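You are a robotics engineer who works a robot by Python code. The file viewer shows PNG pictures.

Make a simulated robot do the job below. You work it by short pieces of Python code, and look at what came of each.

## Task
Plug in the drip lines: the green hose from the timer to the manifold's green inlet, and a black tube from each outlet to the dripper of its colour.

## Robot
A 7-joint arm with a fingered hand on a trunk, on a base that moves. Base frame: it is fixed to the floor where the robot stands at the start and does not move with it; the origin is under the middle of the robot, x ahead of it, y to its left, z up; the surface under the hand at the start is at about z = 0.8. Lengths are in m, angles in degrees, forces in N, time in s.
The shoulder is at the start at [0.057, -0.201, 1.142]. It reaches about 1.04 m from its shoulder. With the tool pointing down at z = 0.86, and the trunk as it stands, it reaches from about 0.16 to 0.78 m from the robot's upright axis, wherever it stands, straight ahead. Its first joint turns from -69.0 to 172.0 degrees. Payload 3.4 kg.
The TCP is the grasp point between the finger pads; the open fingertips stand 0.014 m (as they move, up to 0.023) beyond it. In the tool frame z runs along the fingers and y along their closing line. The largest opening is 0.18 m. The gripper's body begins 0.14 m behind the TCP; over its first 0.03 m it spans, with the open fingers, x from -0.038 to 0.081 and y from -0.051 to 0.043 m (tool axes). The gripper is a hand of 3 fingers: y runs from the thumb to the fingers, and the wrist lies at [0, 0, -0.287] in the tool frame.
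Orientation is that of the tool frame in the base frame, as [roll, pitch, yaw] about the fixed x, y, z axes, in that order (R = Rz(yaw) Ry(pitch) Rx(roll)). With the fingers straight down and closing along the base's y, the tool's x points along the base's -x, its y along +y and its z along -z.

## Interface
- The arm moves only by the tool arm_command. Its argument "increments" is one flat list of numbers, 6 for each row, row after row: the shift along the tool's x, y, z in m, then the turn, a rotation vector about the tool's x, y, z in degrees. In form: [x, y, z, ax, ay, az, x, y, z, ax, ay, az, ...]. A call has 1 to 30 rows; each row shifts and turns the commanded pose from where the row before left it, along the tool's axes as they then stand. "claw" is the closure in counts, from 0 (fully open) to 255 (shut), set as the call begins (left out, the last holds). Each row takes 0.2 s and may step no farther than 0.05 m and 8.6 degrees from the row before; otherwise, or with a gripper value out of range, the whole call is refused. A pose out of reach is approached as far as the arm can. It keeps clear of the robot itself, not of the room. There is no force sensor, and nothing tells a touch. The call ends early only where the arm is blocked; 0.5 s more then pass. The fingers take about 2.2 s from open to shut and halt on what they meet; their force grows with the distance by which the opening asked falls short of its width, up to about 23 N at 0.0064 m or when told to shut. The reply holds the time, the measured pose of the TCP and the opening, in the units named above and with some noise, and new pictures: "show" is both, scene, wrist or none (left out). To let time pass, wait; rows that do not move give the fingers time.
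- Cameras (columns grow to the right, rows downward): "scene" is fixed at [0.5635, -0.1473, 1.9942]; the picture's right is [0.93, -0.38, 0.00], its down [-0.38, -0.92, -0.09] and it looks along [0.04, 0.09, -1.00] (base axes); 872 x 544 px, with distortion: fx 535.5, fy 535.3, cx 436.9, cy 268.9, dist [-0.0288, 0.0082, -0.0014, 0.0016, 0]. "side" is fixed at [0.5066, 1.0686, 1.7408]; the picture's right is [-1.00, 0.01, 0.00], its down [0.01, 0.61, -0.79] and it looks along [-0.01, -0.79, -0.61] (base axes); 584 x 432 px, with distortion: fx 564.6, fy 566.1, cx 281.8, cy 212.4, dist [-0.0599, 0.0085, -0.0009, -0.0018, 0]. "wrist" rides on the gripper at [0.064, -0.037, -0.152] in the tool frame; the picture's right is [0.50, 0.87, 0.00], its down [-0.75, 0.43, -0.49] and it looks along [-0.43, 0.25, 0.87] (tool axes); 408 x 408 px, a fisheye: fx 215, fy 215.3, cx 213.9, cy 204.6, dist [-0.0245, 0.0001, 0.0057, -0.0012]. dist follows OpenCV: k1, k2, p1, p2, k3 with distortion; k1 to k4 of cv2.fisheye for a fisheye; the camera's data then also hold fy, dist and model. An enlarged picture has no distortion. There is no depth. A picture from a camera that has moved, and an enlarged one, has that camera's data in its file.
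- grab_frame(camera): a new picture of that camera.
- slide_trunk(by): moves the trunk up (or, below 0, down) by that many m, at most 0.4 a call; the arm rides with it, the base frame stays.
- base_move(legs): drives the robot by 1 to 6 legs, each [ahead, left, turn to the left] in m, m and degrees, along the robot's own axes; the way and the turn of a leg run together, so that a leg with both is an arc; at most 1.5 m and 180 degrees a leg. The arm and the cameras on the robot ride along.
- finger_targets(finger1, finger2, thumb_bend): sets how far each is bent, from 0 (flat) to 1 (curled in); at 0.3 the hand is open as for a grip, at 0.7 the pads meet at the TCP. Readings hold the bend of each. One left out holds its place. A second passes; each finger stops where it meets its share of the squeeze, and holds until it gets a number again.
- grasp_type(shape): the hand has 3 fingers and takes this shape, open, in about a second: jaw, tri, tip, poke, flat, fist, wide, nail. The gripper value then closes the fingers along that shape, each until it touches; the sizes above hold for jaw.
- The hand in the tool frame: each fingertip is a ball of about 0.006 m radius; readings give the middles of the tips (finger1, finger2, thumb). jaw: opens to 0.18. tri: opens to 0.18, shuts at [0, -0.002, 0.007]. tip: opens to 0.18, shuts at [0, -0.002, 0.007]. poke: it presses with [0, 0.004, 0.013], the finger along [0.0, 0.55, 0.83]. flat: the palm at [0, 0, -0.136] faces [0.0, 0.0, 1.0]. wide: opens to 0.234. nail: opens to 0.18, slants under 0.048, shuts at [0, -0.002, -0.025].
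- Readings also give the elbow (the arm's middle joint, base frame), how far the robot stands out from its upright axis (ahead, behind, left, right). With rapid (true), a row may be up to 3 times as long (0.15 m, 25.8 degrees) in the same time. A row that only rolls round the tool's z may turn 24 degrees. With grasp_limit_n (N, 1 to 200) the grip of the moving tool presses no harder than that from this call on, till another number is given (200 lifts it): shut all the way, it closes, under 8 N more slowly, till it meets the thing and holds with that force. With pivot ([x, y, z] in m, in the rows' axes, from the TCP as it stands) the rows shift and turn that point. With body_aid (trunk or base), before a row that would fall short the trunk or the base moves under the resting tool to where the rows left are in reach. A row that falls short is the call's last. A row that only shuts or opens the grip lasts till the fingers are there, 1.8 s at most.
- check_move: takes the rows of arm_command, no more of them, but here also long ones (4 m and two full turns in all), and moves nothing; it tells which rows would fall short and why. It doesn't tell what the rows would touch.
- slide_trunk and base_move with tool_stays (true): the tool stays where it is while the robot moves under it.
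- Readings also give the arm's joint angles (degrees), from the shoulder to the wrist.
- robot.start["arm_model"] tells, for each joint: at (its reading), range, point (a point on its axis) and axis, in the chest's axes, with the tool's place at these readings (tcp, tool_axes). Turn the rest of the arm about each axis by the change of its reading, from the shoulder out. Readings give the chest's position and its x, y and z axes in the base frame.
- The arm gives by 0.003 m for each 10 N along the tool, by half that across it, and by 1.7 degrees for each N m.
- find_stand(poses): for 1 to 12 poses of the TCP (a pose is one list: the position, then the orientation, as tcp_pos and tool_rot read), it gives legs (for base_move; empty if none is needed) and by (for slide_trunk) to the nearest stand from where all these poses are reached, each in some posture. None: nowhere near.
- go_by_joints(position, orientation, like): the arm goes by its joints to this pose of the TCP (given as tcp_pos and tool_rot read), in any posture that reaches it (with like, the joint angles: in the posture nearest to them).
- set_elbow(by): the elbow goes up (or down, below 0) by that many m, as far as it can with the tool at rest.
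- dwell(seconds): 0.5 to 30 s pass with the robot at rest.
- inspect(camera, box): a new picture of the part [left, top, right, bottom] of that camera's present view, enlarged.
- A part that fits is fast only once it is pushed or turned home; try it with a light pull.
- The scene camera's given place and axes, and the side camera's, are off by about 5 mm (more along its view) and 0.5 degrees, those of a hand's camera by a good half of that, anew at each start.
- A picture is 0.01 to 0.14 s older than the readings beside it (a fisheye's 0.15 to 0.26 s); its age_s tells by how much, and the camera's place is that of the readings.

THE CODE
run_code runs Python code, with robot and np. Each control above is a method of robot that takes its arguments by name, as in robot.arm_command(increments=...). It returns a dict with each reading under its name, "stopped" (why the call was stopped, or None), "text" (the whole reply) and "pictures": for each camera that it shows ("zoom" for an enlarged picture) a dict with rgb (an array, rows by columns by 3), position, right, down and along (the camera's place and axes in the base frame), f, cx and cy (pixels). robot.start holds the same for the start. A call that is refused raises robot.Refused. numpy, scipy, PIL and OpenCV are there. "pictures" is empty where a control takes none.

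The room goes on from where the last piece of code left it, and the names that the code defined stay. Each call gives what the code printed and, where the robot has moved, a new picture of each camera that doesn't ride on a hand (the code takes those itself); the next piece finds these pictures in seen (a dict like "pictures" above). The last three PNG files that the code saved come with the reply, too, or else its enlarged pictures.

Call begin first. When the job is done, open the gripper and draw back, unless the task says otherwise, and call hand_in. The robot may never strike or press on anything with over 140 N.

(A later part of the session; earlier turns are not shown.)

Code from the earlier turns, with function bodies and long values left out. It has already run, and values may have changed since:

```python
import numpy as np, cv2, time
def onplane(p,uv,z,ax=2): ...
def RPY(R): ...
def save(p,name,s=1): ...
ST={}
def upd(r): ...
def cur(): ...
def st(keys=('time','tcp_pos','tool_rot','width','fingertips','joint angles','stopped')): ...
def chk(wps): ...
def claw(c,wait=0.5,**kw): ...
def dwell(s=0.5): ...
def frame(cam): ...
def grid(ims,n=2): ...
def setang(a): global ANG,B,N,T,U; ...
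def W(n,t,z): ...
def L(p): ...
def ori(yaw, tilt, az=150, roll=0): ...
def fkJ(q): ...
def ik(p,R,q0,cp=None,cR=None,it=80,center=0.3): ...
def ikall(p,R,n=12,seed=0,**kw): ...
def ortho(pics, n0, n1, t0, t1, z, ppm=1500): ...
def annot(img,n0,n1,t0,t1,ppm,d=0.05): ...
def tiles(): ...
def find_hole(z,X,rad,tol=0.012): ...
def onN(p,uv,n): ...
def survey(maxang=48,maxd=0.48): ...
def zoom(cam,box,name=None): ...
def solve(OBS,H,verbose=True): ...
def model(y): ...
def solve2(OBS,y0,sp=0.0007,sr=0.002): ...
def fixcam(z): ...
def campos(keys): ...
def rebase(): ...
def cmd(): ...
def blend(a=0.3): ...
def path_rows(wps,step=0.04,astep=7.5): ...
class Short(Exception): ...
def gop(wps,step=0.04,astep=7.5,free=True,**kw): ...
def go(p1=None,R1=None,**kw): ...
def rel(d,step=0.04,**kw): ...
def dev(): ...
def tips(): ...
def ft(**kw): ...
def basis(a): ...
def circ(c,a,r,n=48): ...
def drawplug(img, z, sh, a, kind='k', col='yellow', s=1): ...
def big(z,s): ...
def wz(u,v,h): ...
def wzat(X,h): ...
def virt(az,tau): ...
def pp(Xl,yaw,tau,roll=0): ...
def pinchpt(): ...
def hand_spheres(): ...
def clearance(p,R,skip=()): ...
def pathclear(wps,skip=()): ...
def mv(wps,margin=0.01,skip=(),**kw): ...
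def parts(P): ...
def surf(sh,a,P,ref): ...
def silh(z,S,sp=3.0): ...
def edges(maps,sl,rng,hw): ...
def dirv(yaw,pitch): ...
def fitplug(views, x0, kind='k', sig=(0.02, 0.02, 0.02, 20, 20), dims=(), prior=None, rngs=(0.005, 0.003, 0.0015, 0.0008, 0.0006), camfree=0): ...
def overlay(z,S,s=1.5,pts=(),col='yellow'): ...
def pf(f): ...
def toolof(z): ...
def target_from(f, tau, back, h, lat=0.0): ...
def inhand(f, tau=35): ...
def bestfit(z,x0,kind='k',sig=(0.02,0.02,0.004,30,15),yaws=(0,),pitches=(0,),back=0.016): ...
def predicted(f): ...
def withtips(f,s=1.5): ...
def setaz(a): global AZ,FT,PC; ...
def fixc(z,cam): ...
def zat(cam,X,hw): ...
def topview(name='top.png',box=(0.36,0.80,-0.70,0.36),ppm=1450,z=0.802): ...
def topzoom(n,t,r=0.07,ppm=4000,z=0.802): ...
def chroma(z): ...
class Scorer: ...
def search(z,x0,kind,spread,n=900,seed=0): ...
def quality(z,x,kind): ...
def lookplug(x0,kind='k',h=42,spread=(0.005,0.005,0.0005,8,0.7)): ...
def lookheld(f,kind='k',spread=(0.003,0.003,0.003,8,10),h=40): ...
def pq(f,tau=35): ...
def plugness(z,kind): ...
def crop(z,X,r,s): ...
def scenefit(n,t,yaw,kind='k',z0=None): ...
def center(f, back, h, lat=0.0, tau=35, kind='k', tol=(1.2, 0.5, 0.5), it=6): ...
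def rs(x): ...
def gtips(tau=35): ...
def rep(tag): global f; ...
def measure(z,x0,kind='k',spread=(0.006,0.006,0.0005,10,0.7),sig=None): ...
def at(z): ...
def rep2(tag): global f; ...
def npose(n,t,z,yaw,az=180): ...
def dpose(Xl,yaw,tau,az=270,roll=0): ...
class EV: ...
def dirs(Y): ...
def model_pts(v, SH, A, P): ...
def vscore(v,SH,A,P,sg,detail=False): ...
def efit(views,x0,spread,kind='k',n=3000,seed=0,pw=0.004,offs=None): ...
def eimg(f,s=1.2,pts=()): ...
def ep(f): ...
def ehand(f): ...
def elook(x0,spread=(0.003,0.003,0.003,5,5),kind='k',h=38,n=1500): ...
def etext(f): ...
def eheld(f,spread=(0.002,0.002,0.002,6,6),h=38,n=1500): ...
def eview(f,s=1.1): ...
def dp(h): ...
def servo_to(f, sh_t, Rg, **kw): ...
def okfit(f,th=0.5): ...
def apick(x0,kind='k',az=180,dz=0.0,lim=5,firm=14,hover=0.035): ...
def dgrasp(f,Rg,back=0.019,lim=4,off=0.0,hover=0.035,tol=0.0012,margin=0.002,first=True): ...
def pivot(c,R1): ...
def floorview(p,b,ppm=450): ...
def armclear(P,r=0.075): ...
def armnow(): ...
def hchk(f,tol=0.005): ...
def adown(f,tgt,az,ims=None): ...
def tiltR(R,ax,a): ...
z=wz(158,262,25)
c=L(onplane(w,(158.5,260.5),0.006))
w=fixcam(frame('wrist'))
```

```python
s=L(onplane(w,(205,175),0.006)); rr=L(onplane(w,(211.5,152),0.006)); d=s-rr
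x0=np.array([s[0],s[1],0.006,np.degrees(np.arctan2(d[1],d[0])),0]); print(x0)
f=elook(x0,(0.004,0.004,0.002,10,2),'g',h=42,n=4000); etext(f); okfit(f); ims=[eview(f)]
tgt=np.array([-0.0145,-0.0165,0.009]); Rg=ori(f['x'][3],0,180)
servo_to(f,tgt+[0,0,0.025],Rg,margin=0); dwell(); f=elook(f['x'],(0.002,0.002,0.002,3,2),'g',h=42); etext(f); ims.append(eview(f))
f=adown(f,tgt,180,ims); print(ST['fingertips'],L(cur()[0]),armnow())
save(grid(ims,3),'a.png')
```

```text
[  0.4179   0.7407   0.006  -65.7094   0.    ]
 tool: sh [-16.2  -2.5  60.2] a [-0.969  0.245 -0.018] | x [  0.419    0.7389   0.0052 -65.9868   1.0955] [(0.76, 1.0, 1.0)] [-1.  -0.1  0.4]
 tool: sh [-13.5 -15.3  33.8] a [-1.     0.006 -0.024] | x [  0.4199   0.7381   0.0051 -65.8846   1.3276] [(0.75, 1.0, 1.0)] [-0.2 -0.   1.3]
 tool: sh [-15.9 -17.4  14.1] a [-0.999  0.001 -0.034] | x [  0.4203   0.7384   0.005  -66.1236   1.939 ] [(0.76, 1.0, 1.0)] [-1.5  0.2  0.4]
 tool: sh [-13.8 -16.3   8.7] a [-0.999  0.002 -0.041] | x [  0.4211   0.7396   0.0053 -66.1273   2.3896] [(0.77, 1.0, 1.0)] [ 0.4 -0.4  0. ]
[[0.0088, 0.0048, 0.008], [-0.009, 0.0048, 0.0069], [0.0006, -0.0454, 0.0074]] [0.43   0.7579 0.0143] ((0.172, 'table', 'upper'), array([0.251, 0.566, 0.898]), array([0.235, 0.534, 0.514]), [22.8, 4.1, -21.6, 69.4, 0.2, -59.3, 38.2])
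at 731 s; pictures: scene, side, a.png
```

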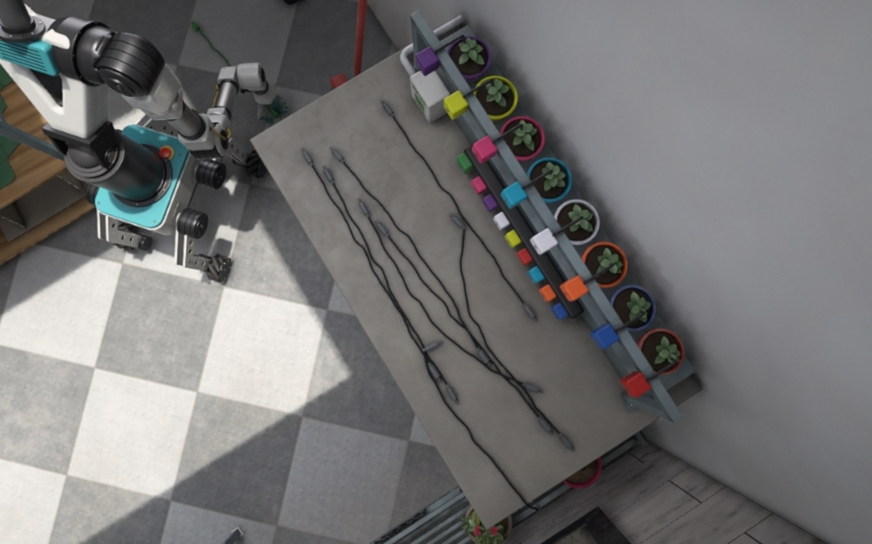

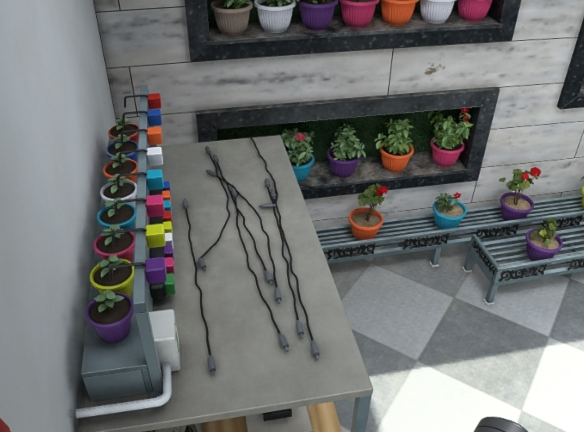

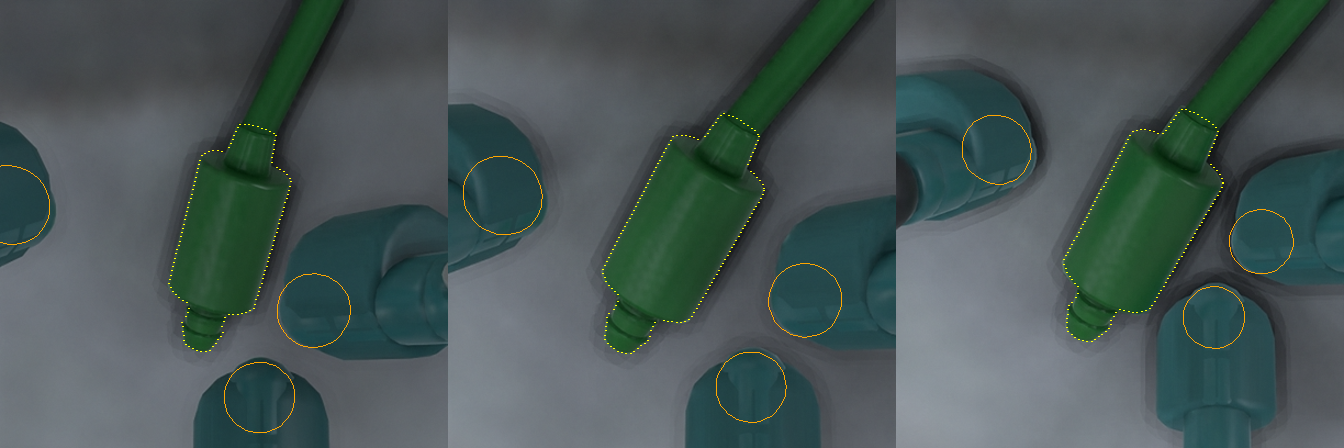

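```python
servo_to(f,np.array([-0.0145,-0.0125,0.0072]),ori(f['x'][3],0,180),margin=-0.03,free=False); dwell(); print(ST['fingertips'],dev())
f=elook(f['x'],(0.002,0.002,0.002,3,2),'g',h=48); etext(f); ims=[eview(f)]
upd(robot.arm_command(increments=[0]*6,grasp_limit_n=12)); print(ST['shape'],ST['fingertips'])
ft(thumb_bend=0.72); dwell(); print(ST['bend'],ST['fingertips'],dev())
f=eheld(f,(0.003,0.003,0.002,6,5),h=48); etext(f); ims.append(eview(f))
rel([0,0,0.012],step=0.006,free=False); dwell(); f=eheld(f,(0.003,0.003,0.002,6,5),h=48); etext(f); ims.append(eview(f)); print(ST['bend'],ST['fingertips'])
save(grid(ims,3),'a.png')
```

```text
[[0.0088, 0.0048, 0.008], [-0.0092, 0.0027, 0.0064], [-0.0002, -0.0447, 0.0072]] [0.6 0.9 1.8]
 tool: sh [-14.8 -13.5   8.6] a [-1.     0.005 -0.027] | x [  0.4199   0.7384   0.0045 -65.9887   1.5123] [(0.73, 1.0, 0.93)] [0.6 0.9 1.8]
fingers [[0.0087, 0.006, 0.0068], [-0.0085, 0.0091, 0.0079], [-0.0005, -0.0447, 0.0076]]
[0.68, 0.68, 0.6] [[0.0099, 0.006, 0.0071], [-0.0095, 0.0059, 0.0066], [-0.0001, -0.0331, 0.0093]] [-3.2 -0.7  2.4]
 tool: sh [-14.6 -14.8   9.7] a [-0.996 -0.074 -0.041] | x [  0.4146   0.7383   0.0033 -70.5312   2.3612] [(0.77, 1.0, 1.0)] [-3.2 -0.7  2.4]
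 tool: sh [-14.1 -13.5  16.4] a [-1.    -0.028 -0.003] | x [  0.4182   0.7379   0.0078 -67.7626   0.144 ] [(0.71, 0.98, 0.91)] [ 0.7  0.1 -0.1]
[0.68, 0.68, 0.62] [[0.0099, 0.006, 0.0071], [-0.0095, 0.0059, 0.0066], [-0.0001, -0.0276, 0.0084]]
at 737 s; pictures: scene, side, a.png
```

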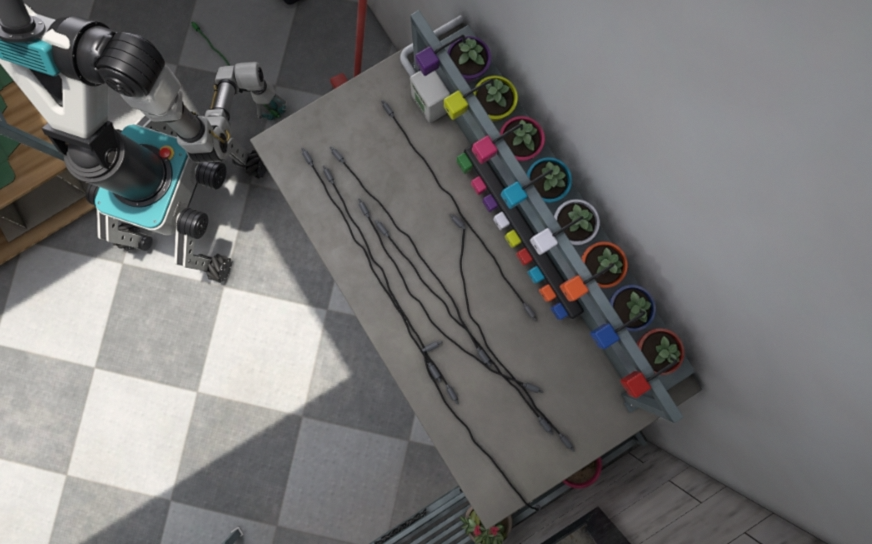

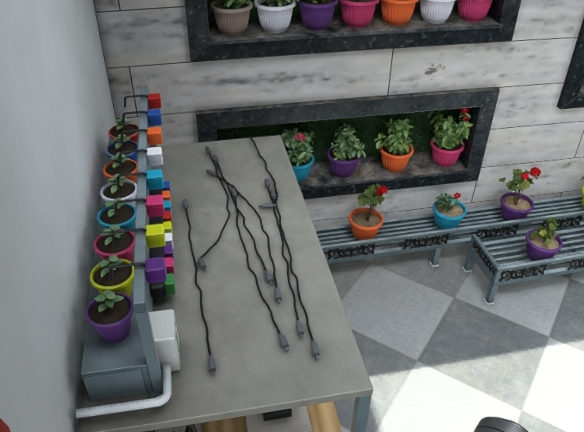

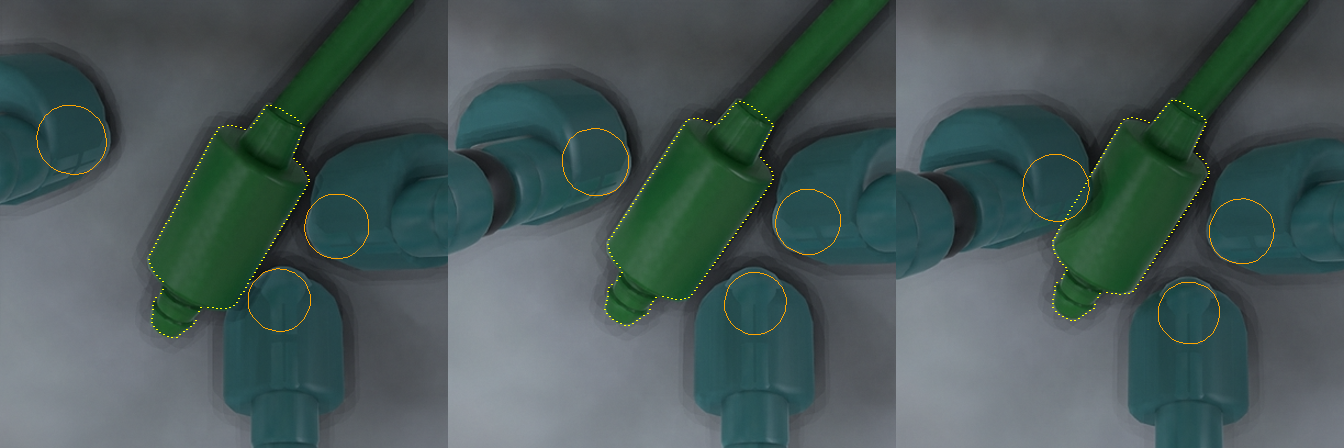

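```python
ft(thumb_bend=0.575); dwell(); print(ST['fingertips'])
f=elook(f['x']*[1,1,0,1,1]+[0,0,0.005,0,0],(0.003,0.003,0.002,5,2),'g',h=48); etext(f)
tgt=np.array([-0.0145,-0.0135,0.0096])
f=adown(f,tgt,180); print(ST['fingertips'],dev()); ims=[eview(f)]
ft(thumb_bend=0.72); dwell(); print(ST['bend'],ST['fingertips'],dev())
f=eheld(f,(0.003,0.003,0.002,6,5),h=48); etext(f); ims.append(eview(f))
rel([0,0,0.012],step=0.006,free=False); dwell(); f=eheld(f,(0.003,0.003,0.002,6,5),h=48); etext(f); ims.append(eview(f)); print(ST['bend'],ST['fingertips'])
save(grid(ims,3),'a.png')
```

```text
[[0.0099, 0.006, 0.0071], [-0.0095, 0.0059, 0.0066], [0.0002, -0.036, 0.008]]
 tool: sh [-15.  -13.1  18.8] a [-0.999 -0.027 -0.021] | x [  0.4189   0.7373   0.0052 -67.7508   1.1492] [(0.76, 1.0, 1.0)] [ 0.7  0.1 -0.2]
 tool: sh [-15.4 -13.2  15.5] a [-0.999 -0.003 -0.032] | x [  0.4184   0.739    0.0043 -68.0198   1.7653] [(0.77, 1.0, 1.0)] [0.5 0.6 0.7]
 tool: sh [-14.  -12.9   9.2] a [-0.999 -0.004 -0.039] | x [  0.419    0.7387   0.0035 -68.0589   2.1647] [(0.76, 1.0, 0.99)] [-0.9  0.6  0.2]
[[0.0099, 0.006, 0.0071], [-0.0095, 0.0059, 0.0066], [0.0002, -0.036, 0.008]] [-0.9  0.6  0.2]
[0.68, 0.68, 0.62] [[0.0099, 0.006, 0.0071], [-0.0095, 0.0059, 0.0066], [0.0002, -0.0289, 0.0093]] [-2.4 -1.1  2.1]
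 tool: sh [-13.9 -11.8   9.7] a [-1.     0.002 -0.027] | x [  0.4198   0.7399   0.0062 -68.0339   1.6087] [(0.73, 1.0, 0.92)] [-2.4 -1.1  2.1]
 tool: sh [-13.7 -10.5  17.4] a [-0.999  0.046  0.01 ] | x [  0.4203   0.7407   0.0078 -65.5975  -0.4771] [(0.71, 0.98, 0.91)] [ 0.2 -1.5 -1.3]
[0.68, 0.68, 0.63] [[0.0099, 0.006, 0.0071], [-0.0095, 0.0059, 0.0066], [0.0004, -0.0264, 0.0087]]
at 743 s; pictures: scene, side, a.png
```

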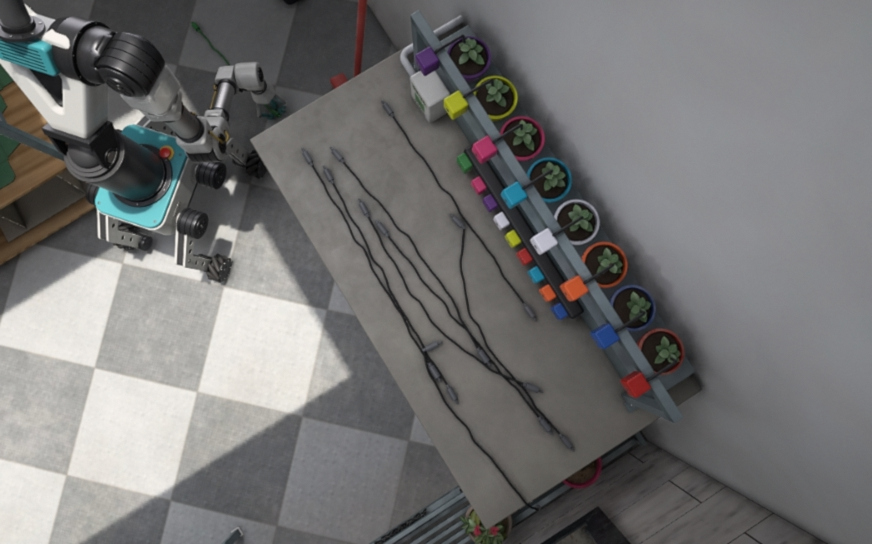

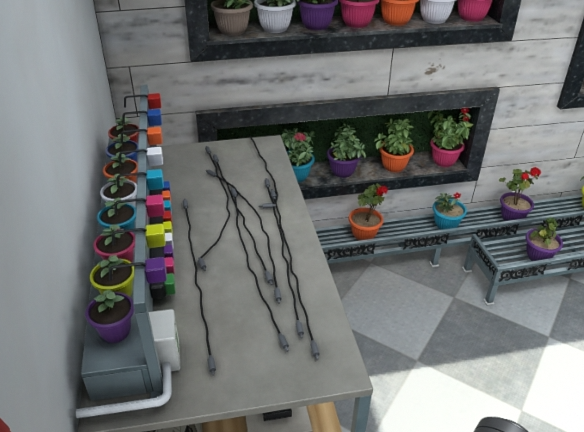

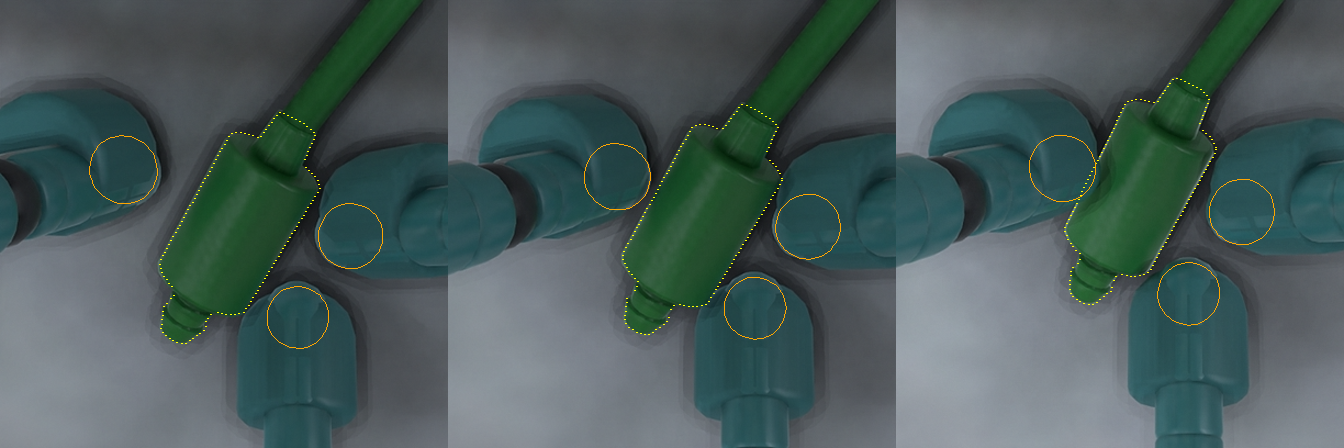

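```python
servo_to(f,np.array([-0.0145,-0.0102,0.0095]),ori(f['x'][3],0,180),margin=-0.03,step=0.004,free=False); dwell(); print(ST['fingertips'],dev())
f=elook(f['x'],(0.002,0.002,0.002,3,2),'g',h=48); etext(f); ims=[eview(f)]
ft(thumb_bend=0.75); dwell(); print(ST['bend'],ST['fingertips'],dev())
f=eheld(f,(0.003,0.003,0.002,6,5),h=48); etext(f); ims.append(eview(f))
rel([0,0,0.004],step=0.004,free=False); ft(thumb_bend=0.76); print(ST['bend'],ST['fingertips'],dev())
rel([0,0,0.01],step=0.005,free=False); dwell(); f=eheld(f,(0.003,0.003,0.003,6,5),h=48); etext(f); ims.append(eview(f)); print(ST['bend'],ST['fingertips'])
save(grid(ims,3),'a.png')
```

```text
[[0.0099, 0.006, 0.0071], [-0.0095, 0.0059, 0.0066], [0.0003, -0.023, 0.0107]] [ 1.3 -0.3 -0.2]
 tool: sh [-14.9  -9.   11.3] a [-1.     0.007 -0.005] | x [  0.422    0.7411   0.0067 -65.222    0.1388] [(0.63, 1.0, 0.74)] [ 1.3 -0.3 -0.2]
[0.68, 0.68, 0.65] [[0.0089, 0.0065, 0.0064], [-0.0097, 0.0046, 0.0067], [0.0006, -0.0213, 0.0088]] [0.2 1.  0.2]
 tool: sh [-15.2  -8.   11.4] a [-0.999 -0.033 -0.012] | x [  0.4235   0.7397   0.0063 -67.4608   0.6576] [(0.6, 1.0, 0.67)] [0.2 1.  0.2]
[0.67, 0.68, 0.66] [[0.0101, 0.0075, 0.0087], [-0.0087, 0.0083, 0.0084], [0.0, -0.0196, 0.0094]] [-0.  -0.1  1.9]
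 tool: sh [-15.   -5.1  12.7] a [-1.     0.031 -0.004] | x [  0.4265   0.742    0.019  -63.9371   0.1262] [(0.6, 0.99, 0.68)] [-0.3 -0.3  1.4]
[0.67, 0.68, 0.66] [[0.0098, 0.0073, 0.0072], [-0.009, 0.0079, 0.0073], [0.0, -0.0196, 0.0094]]
at 749 s; pictures: scene, side, a.png
```

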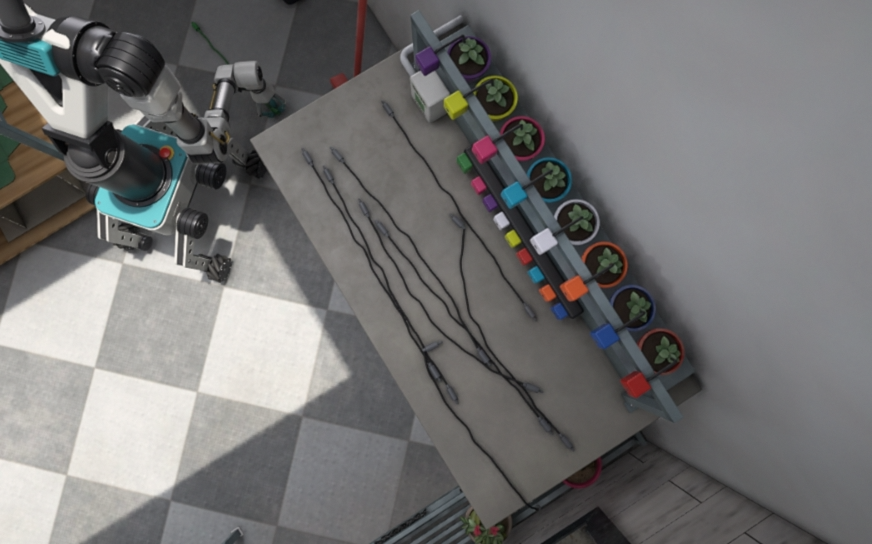

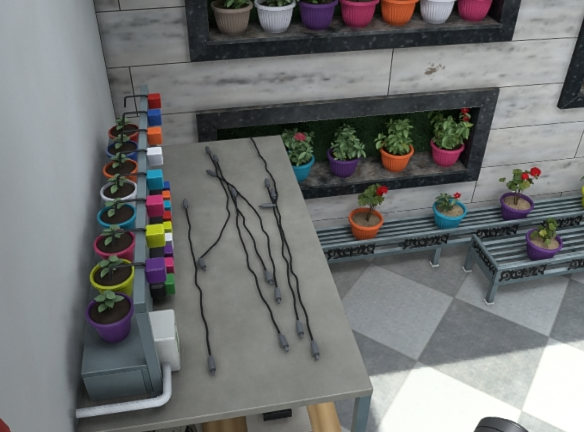

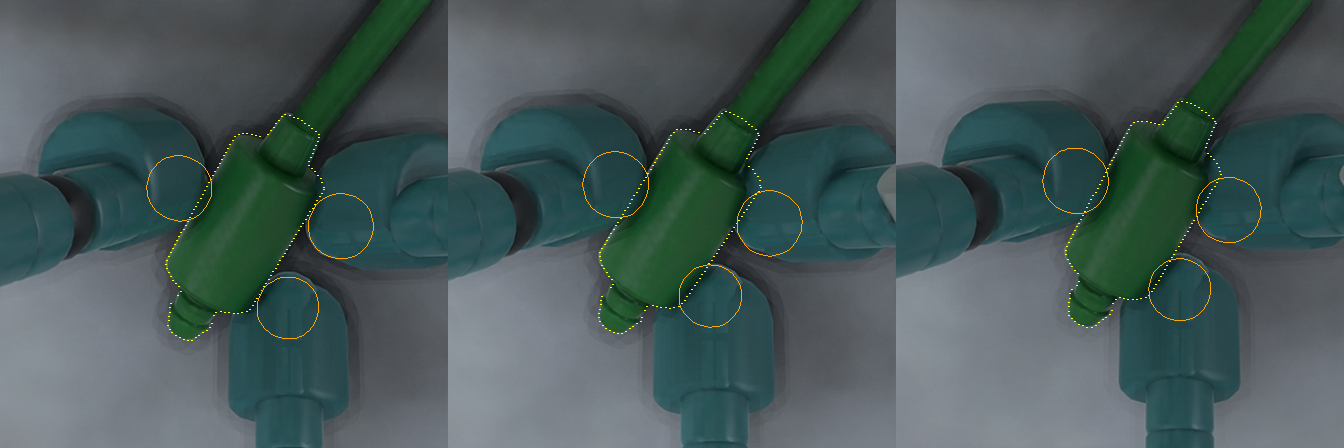

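```python
rel([0,0,-0.018],step=0.004,free=False); dwell(); f=eheld(f,(0.003,0.003,0.003,6,5),h=48); etext(f); ims=[eview(f)]; print(ST['bend'],ST['fingertips'])
rel([0,0,0.018],step=0.005,free=False); dwell(); f=eheld(f,(0.003,0.003,0.003,6,5),h=48); etext(f); ims.append(eview(f)); print(ST['bend'],ST['fingertips'])
zs=zat('scene',f['sh'],30); ims.append(big(zs,0.5))
save(grid(ims,3),'a.png')
```

```text
tool: sh [-15.1  -5.2  11.8] a [-0.999  0.03  -0.042] | x [  0.4269   0.7409   0.0033 -64.0208   2.4609] [(0.6, 1.0, 0.68)] [ 0.6 -0.1  2.9]
[0.67, 0.68, 0.66] [[0.0098, 0.0073, 0.0072], [-0.009, 0.0079, 0.0073], [0.0002, -0.0196, 0.0089]]
 tool: sh [-15.5  -5.   13.9] a [-0.999  0.031 -0.042] | x [  0.4262   0.7409   0.0177 -63.8456   2.336 ] [(0.61, 1.0, 0.69)] [-1.5 -0.2  0.9]
[0.67, 0.68, 0.66] [[0.0098, 0.0073, 0.0072], [-0.009, 0.0079, 0.0073], [-0.0001, -0.0202, 0.0087]]
at 753 s; pictures: scene, side, a.png
```

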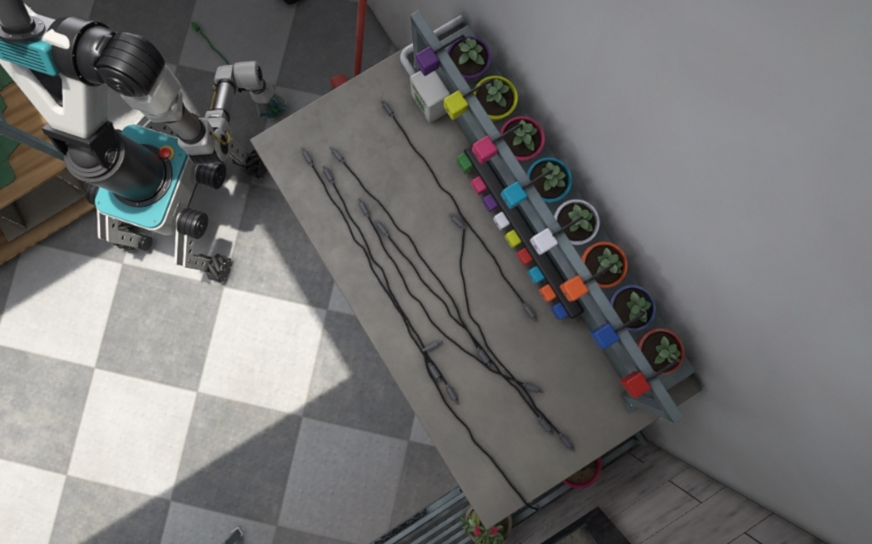

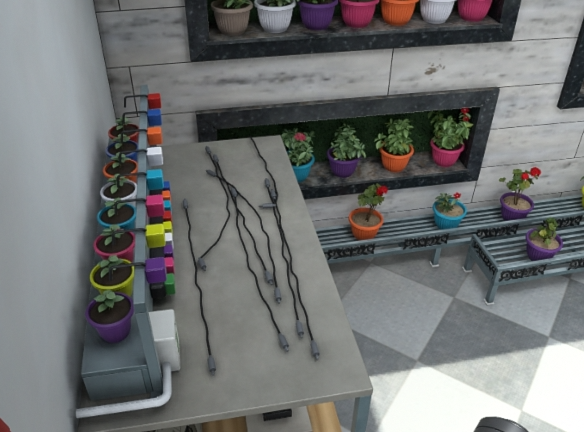

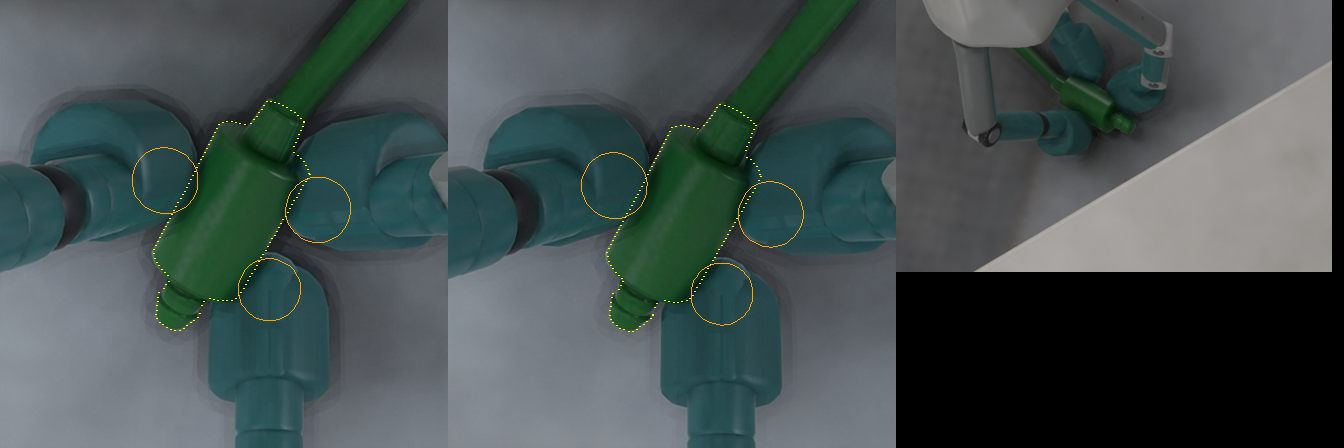

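```python
upd(robot.arm_command(increments=[0]*6,grasp_limit_n=18)); ft(thumb_bend=0.77); dwell()
f=eheld(f,(0.002,0.002,0.003,5,5),h=48); etext(f); ims=[eview(f)]; print(ST['bend'],ST['fingertips'])
rel([0,0,0.05],step=0.01); dwell(); f=hchk(f)
p,R=cmd(); 
mv((p+U*0.01,ori(-64,-25,180)),margin=0.005,astep=3,free=False); dwell(); f=hchk(f); ims.append(eview(f)); print(ST['fingertips'])
mv((p+U*0.04,ori(-20,0,180)),margin=0.005,astep=4,free=False); dwell(); f=hchk(f); ims.append(eview(f)); print(ST['fingertips'],armnow())
save(grid(ims,3),'a.png'); save(frame('wrist'),'b.png',2)
```

```text
tool: sh [-13.4  -1.4  12.1] a [-0.983  0.167 -0.082] | x [  0.4286   0.744    0.0194 -55.9837   4.622 ] [(0.59, 0.97, 0.65)] [-1.5 -0.3  0.9]
[0.66, 0.68, 0.66] [[0.0128, 0.0069, 0.0091], [-0.0064, 0.0096, 0.0086], [0.0005, -0.0171, 0.0082]]
 tool: sh [-13.5  -1.2  12.4] a [-0.982  0.169 -0.09 ] | x [  0.4299   0.7457   0.0684 -55.8935   5.0944] [(0.63, 0.97, 0.68)] [-0.5  0.1 -0.9]
 tool: sh [-13.9  -1.2  13.5] a [-0.982  0.17  -0.088] | x [  0.4259   0.7505   0.0732 -53.7241 -19.5602] [(0.62, 0.97, 0.65)] [-0.7  0.6 -0.8]
[[0.0128, 0.0069, 0.0091], [-0.0064, 0.0096, 0.0086], [0.0005, -0.0171, 0.0082]]
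 tool: sh [-14.   -1.5  13.5] a [-0.979  0.16  -0.125] | x [  0.4369   0.7507   0.1082 -10.7265   7.0271] [(0.61, 0.92, 0.71)] [-1.3 -0.5  0.6]
[[0.0133, 0.0066, 0.0091], [-0.0064, 0.0096, 0.0086], [0.0005, -0.0171, 0.0082]] ((0.074, 'table', 'upper'), array([0.25 , 0.566, 0.9  ]), array([0.28 , 0.445, 0.534]), [19.4, 19.8, -35.4, 97.3, 8.4, -75.5, 7.2])
at 764 s; pictures: scene, side, a.png, b.png
```

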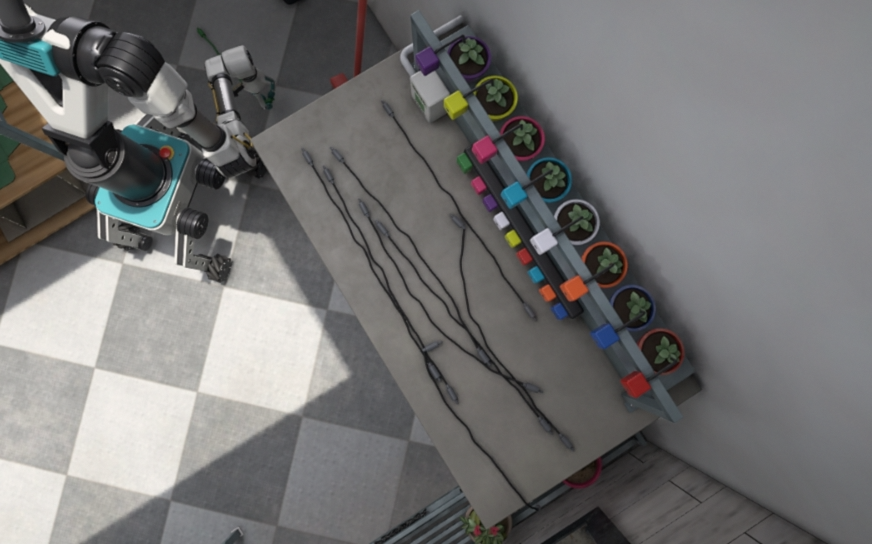

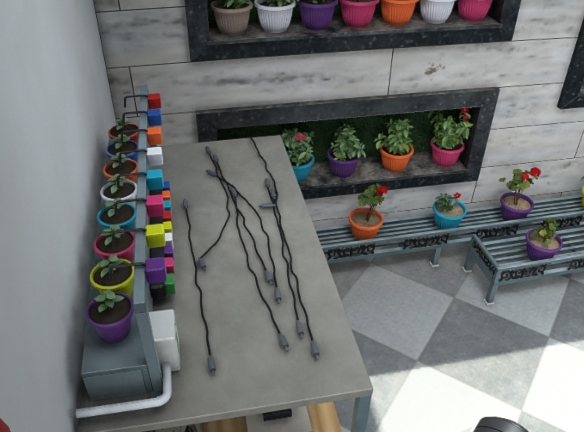

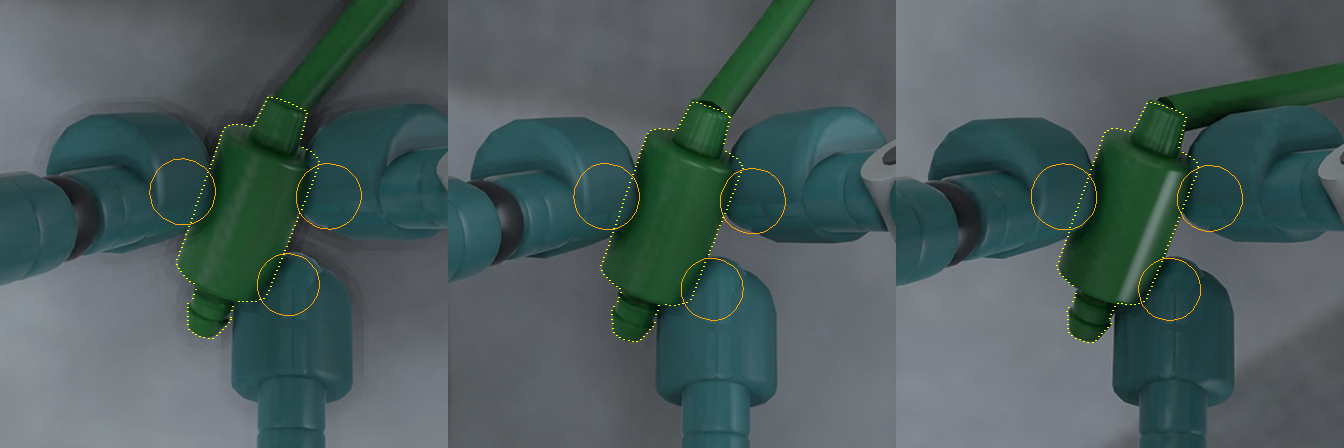

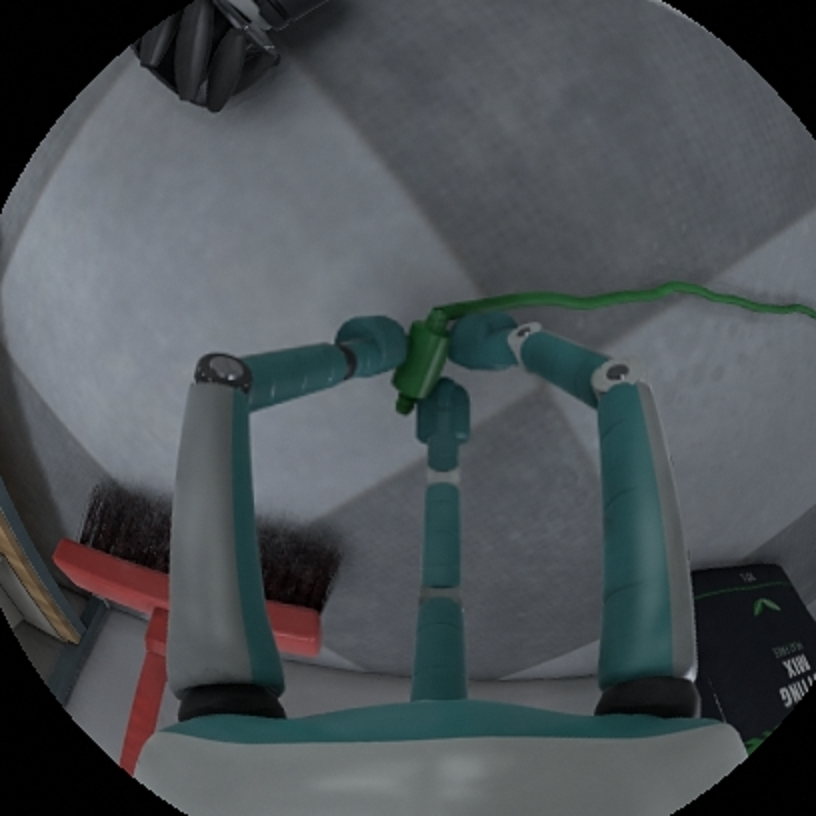

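```python
mv((W(0.43,0.86,0.15),ori(-70,0,180)),step=0.012,astep=4); f=hchk(f); print(armnow())
for i in range(7):
    r=upd(robot.slide_trunk(by=0.06)); rebase(); a=armnow(); print(L(cur()[0]).round(3),a[0],r['stopped'],ST['fingertips']); f=hchk(f)
    if a[0][0]<0.05: break
save(frame('wrist'),'b.png',2)
```

```text
tool: sh [-13.2  -1.6  12.1] a [-0.976  0.172 -0.131] | x [  0.432    0.8489   0.1374 -59.763    7.4755] [(0.62, 0.97, 0.68)] [-1.3  0.8  0.1]
((0.197, 'table', 'upper'), array([0.251, 0.567, 0.898]), array([0.222, 0.573, 0.513]), [25.0, -1.4, -24.3, 89.3, -4.2, -83.6, 44.3])
[0.429 0.86  0.21 ] (0.213, 'table', 'upper') None [[0.0133, 0.0066, 0.0091], [-0.0064, 0.0096, 0.0086], [0.0005, -0.0171, 0.0082]]
 tool: sh [-13.5  -1.4  12.7] a [-0.98   0.178 -0.09 ] | x [  0.4321   0.8474   0.1966 -59.6376   5.3783] [(0.63, 0.97, 0.66)] [0. 0. 0.]
[0.429 0.859 0.27 ] (0.237, 'table', 'upper') None [[0.0133, 0.0066, 0.0091], [-0.0064, 0.0096, 0.0086], [0.0005, -0.0171, 0.0082]]
 tool: sh [-13.6  -1.3  13.1] a [-0.977  0.171 -0.126] | x [  0.4325   0.8477   0.2551 -59.8983   7.2513] [(0.64, 0.97, 0.68)] [0. 0. 0.]
[0.429 0.86  0.329] (0.262, 'table', 'upper') None [[0.0133, 0.0066, 0.0091], [-0.0064, 0.0096, 0.0086], [0.0005, -0.0171, 0.0082]]
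 tool: sh [-13.5  -1.3  13. ] a [-0.978  0.176 -0.109] | x [  0.4327   0.8472   0.3154 -59.6977   6.556 ] [(0.63, 0.97, 0.66)] [0. 0. 0.]
[0.43  0.859 0.39 ] (0.263, 'broom', 'fore') None [[0.0133, 0.0066, 0.0091], [-0.0064, 0.0096, 0.0086], [0.0005, -0.0171, 0.0082]]
 tool: sh [-13.8  -1.3  13. ] a [-0.979  0.164 -0.123] | x [  0.4333   0.8472   0.3745 -60.426    7.2501] [(0.63, 0.97, 0.67)] [0. 0. 0.]
[0.431 0.859 0.448] (0.262, 'broom', 'fore') None [[0.0133, 0.0066, 0.0091], [-0.0064, 0.0096, 0.0086], [0.0005, -0.0171, 0.0082]]
 tool: sh [-13.9  -1.1  13.8] a [-0.98   0.172 -0.104] | x [  0.4331   0.8459   0.4342 -59.8908   6.0056] [(0.63, 0.97, 0.66)] [0. 0. 0.]
[0.43  0.859 0.509] (0.262, 'broom', 'fore') None [[0.0133, 0.0066, 0.0091], [-0.0064, 0.0096, 0.0086], [0.0005, -0.0171, 0.0082]]
 tool: sh [-13.9  -1.1  13.5] a [-0.978  0.169 -0.124] | x [  0.4336   0.8473   0.4945 -59.9941   7.3482] [(0.62, 0.97, 0.67)] [0. 0. 0.]
[0.431 0.859 0.57 ] (0.262, 'broom', 'fore') None [[0.0133, 0.0066, 0.0091], [-0.0064, 0.0096, 0.0086], [0.0005, -0.0171, 0.0082]]
 tool: sh [-13.9  -1.1  13.4] a [-0.977  0.172 -0.125] | x [  0.434    0.8466   0.5553 -59.8978   7.3419] [(0.61, 0.97, 0.67)] [0. 0. 0.]
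at 782 s; pictures: scene, side, b.png
```

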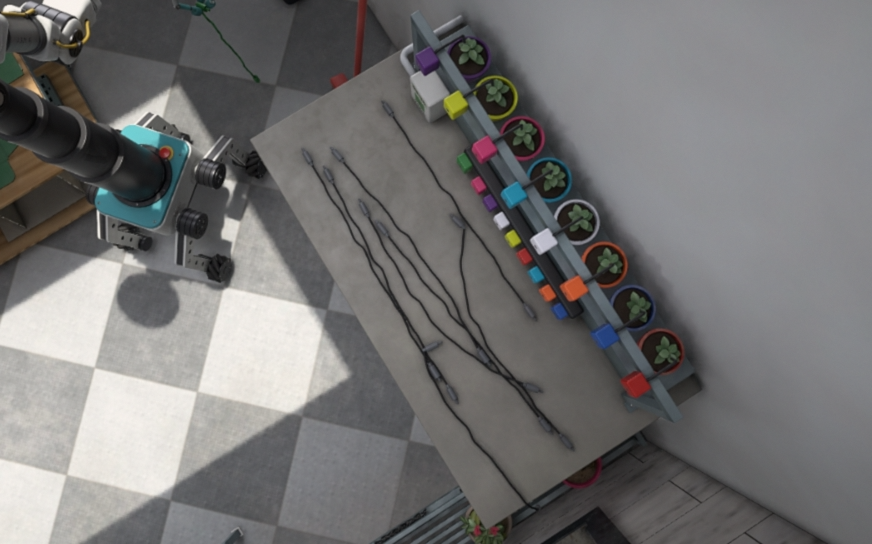

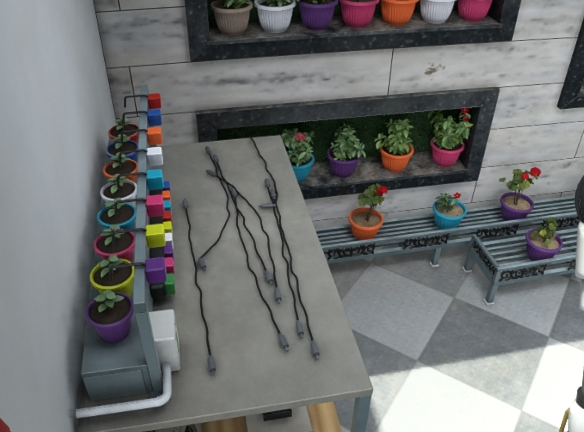

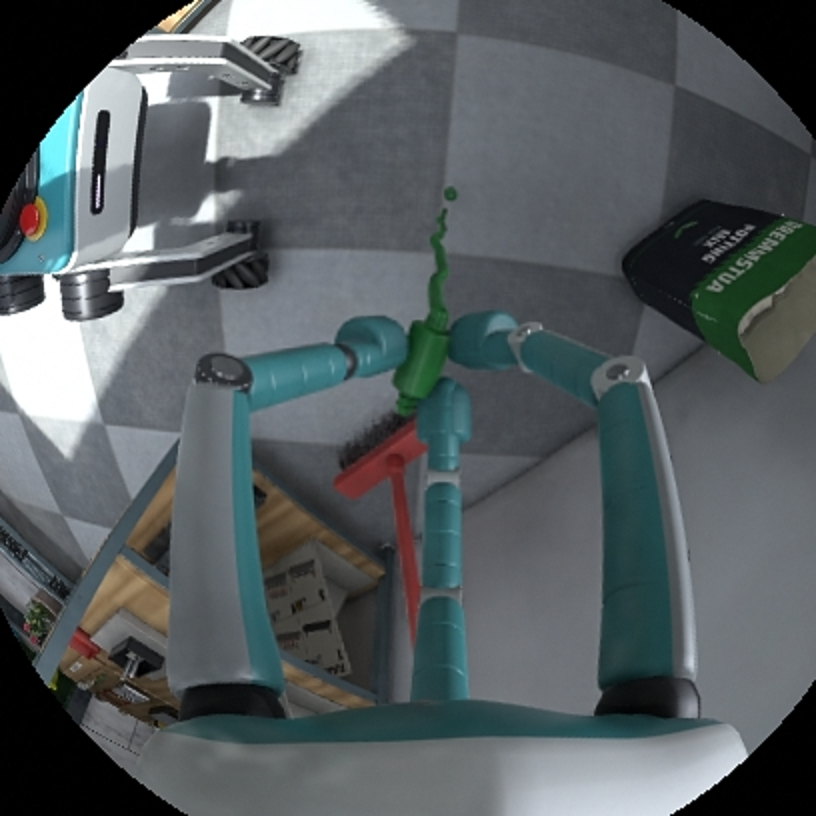

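```python
for P_,y in (((0.45,0.84,0.70),-40),((0.47,0.82,0.85),-5),((0.48,0.80,1.0),30)):
    mv((W(*P_),ori(y,0,180)),step=0.012,astep=3); f=hchk(f); a=armnow(); print(a,ST['chest position'])
    if a[0][0]<0.04: break
```

```text
tool: sh [-13.6  -1.3  13. ] a [-0.977  0.169 -0.127] | x [  0.4574   0.8307   0.6847 -30.5666   7.0431] [(0.64, 0.96, 0.67)] [-0.3  1.6 -1.4]
((0.234, 'broom', 'fore'), array([0.13 , 0.466, 1.328]), array([0.183, 0.593, 0.967]), [14.3, -8.4, -12.0, 83.3, -5.0, -98.6, 3.4]) [-0.1147, 0.5979, 1.3278]
 tool: sh [-13.4  -1.3  12.3] a [-0.978  0.168 -0.126] | x [0.4839 0.8182 0.8354 4.2016 6.8509] [(0.62, 0.93, 0.64)] [ 0.7  0.2 -1.5]
((0.206, 'broom', 'fore'), array([0.13 , 0.466, 1.328]), array([0.159, 0.687, 1.013]), [22.7, -23.4, 5.3, 95.8, -26.4, -115.6, -52.4]) [-0.1148, 0.5984, 1.3282]
would fall short: row 1 (row 1: joint 2, 6 at its end (1 is at the shoulder); short by 0.154 m and 35.0 degrees; another posture of the arm reaches the last pose; with body_aid the robot looks for a place from which the rows are in reach)
fingertips at the last pose, as now bent (base frame): [[0.321, 0.867, 0.992], [0.334, 0.882, 0.993], [0.347, 0.858, 0.993]]
Traceback (most recent call last):
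  File "code121", line 3, in <module>
    mv((W(*P_),ori(y,0,180)),step=0.012,astep=3); f=hchk(f); a=armnow(); print(a,ST['chest position'])
    ~~^^^^^^^^^^^^^^^^^^^^^^^^^^^^^^^^^^^^^^^^^^
Short
at 794 s; pictures: scene, side, 1708_zoom.png, 1712_zoom.png
```

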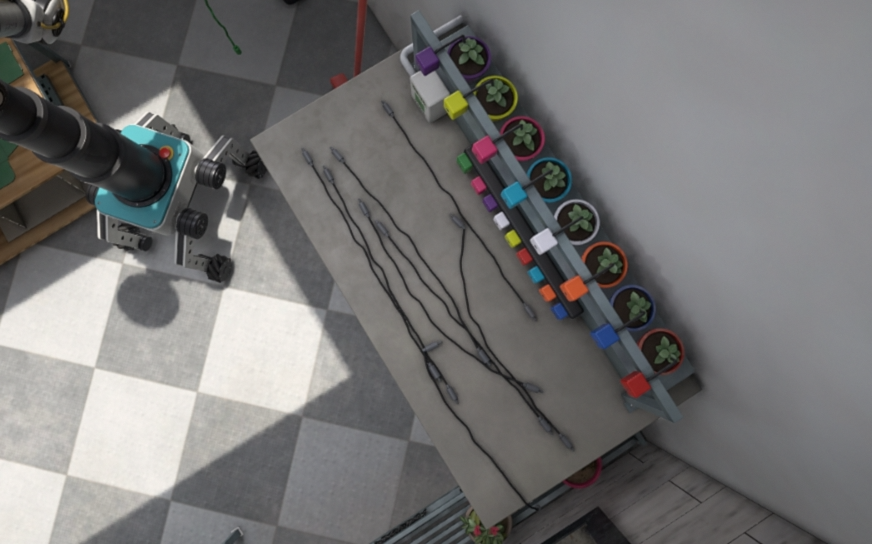

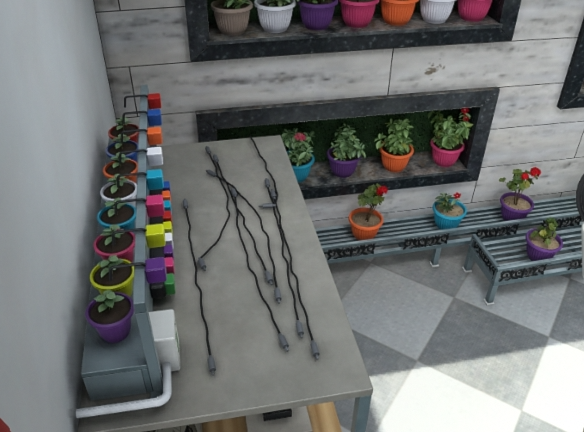

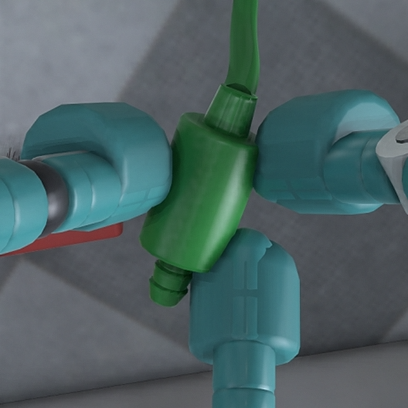

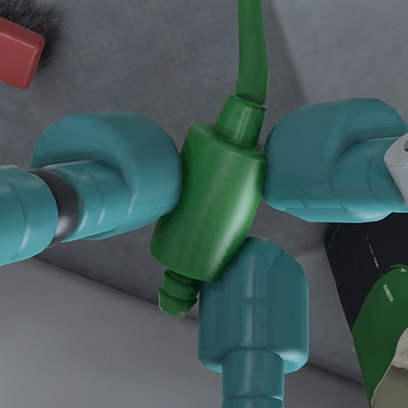

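```python
mv((W(0.50,0.68,0.72),ori(25,0,180)),step=0.012,astep=3); f=hchk(f); print(armnow())
print(chk([(W(0.50,0.68,1.0),ori(40,0,180))]))
```

```text
tool: sh [-13.1  -1.5  11.9] a [-0.976  0.174 -0.128] | x [ 0.5126  0.6837  0.7085 34.8263  7.0696] [(0.63, 0.95, 0.65)] [-0.9  0.   2.7]
((0.128, 'broom', 'fore'), array([0.131, 0.464, 1.328]), array([0.171, 0.538, 0.951]), [7.1, -4.9, 5.4, 98.7, -5.8, -105.1, -81.0])
every row is in reach
fingertips at the last pose, as now bent (base frame): [[0.362, 0.75, 0.992], [0.372, 0.766, 0.993], [0.39, 0.745, 0.993]]
at 802 s; pictures: scene, side, 1718_zoom.png
```

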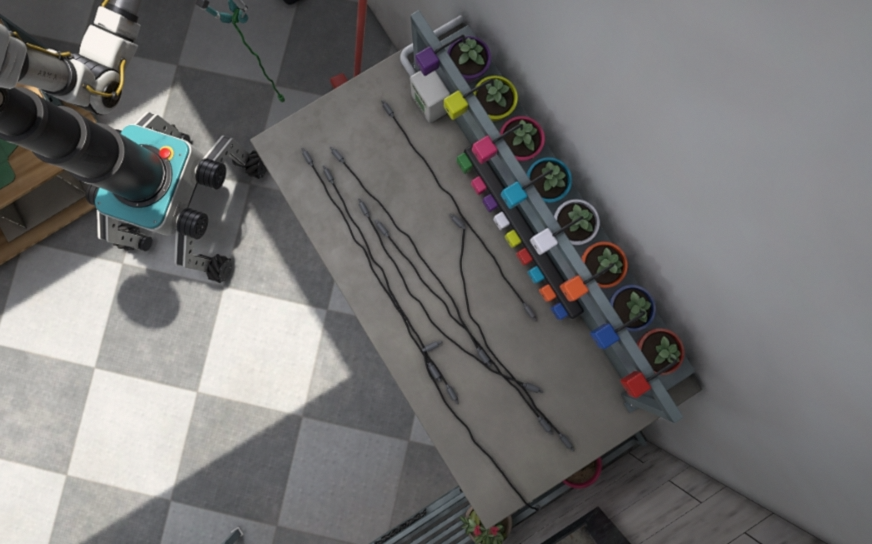

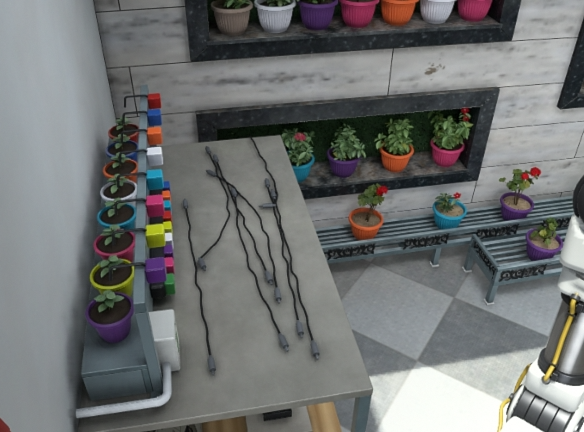

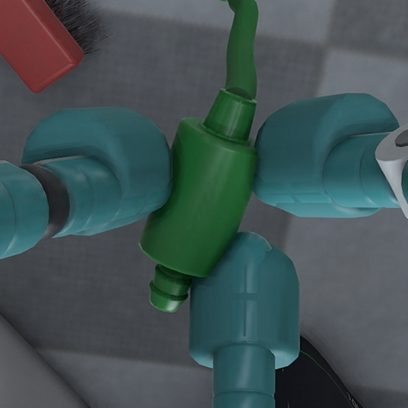

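```python
r=upd(robot.set_elbow(by=0.03)); print(armnow(),dev()); f=hchk(f)
a=armnow()
if a[2][1]<0.5:
    r=upd(robot.set_elbow(by=0.1)); print(armnow(),dev()); f=hchk(f)
```

```text
((0.128, 'broom', 'fore'), array([0.131, 0.465, 1.329]), array([0.142, 0.634, 0.982]), [14.4, -20.4, 23.7, 95.0, -24.4, -99.7, -98.9]) [-0.8  0.3  2.2]
 tool: sh [-12.7  -1.7  10.6] a [-0.976  0.171 -0.134] | x [ 0.5125  0.6837  0.7095 34.6433  7.4581] [(0.63, 0.95, 0.65)] [-0.8  0.3  2.2]
at 807 s; pictures: scene, side, 1723_zoom.png
```

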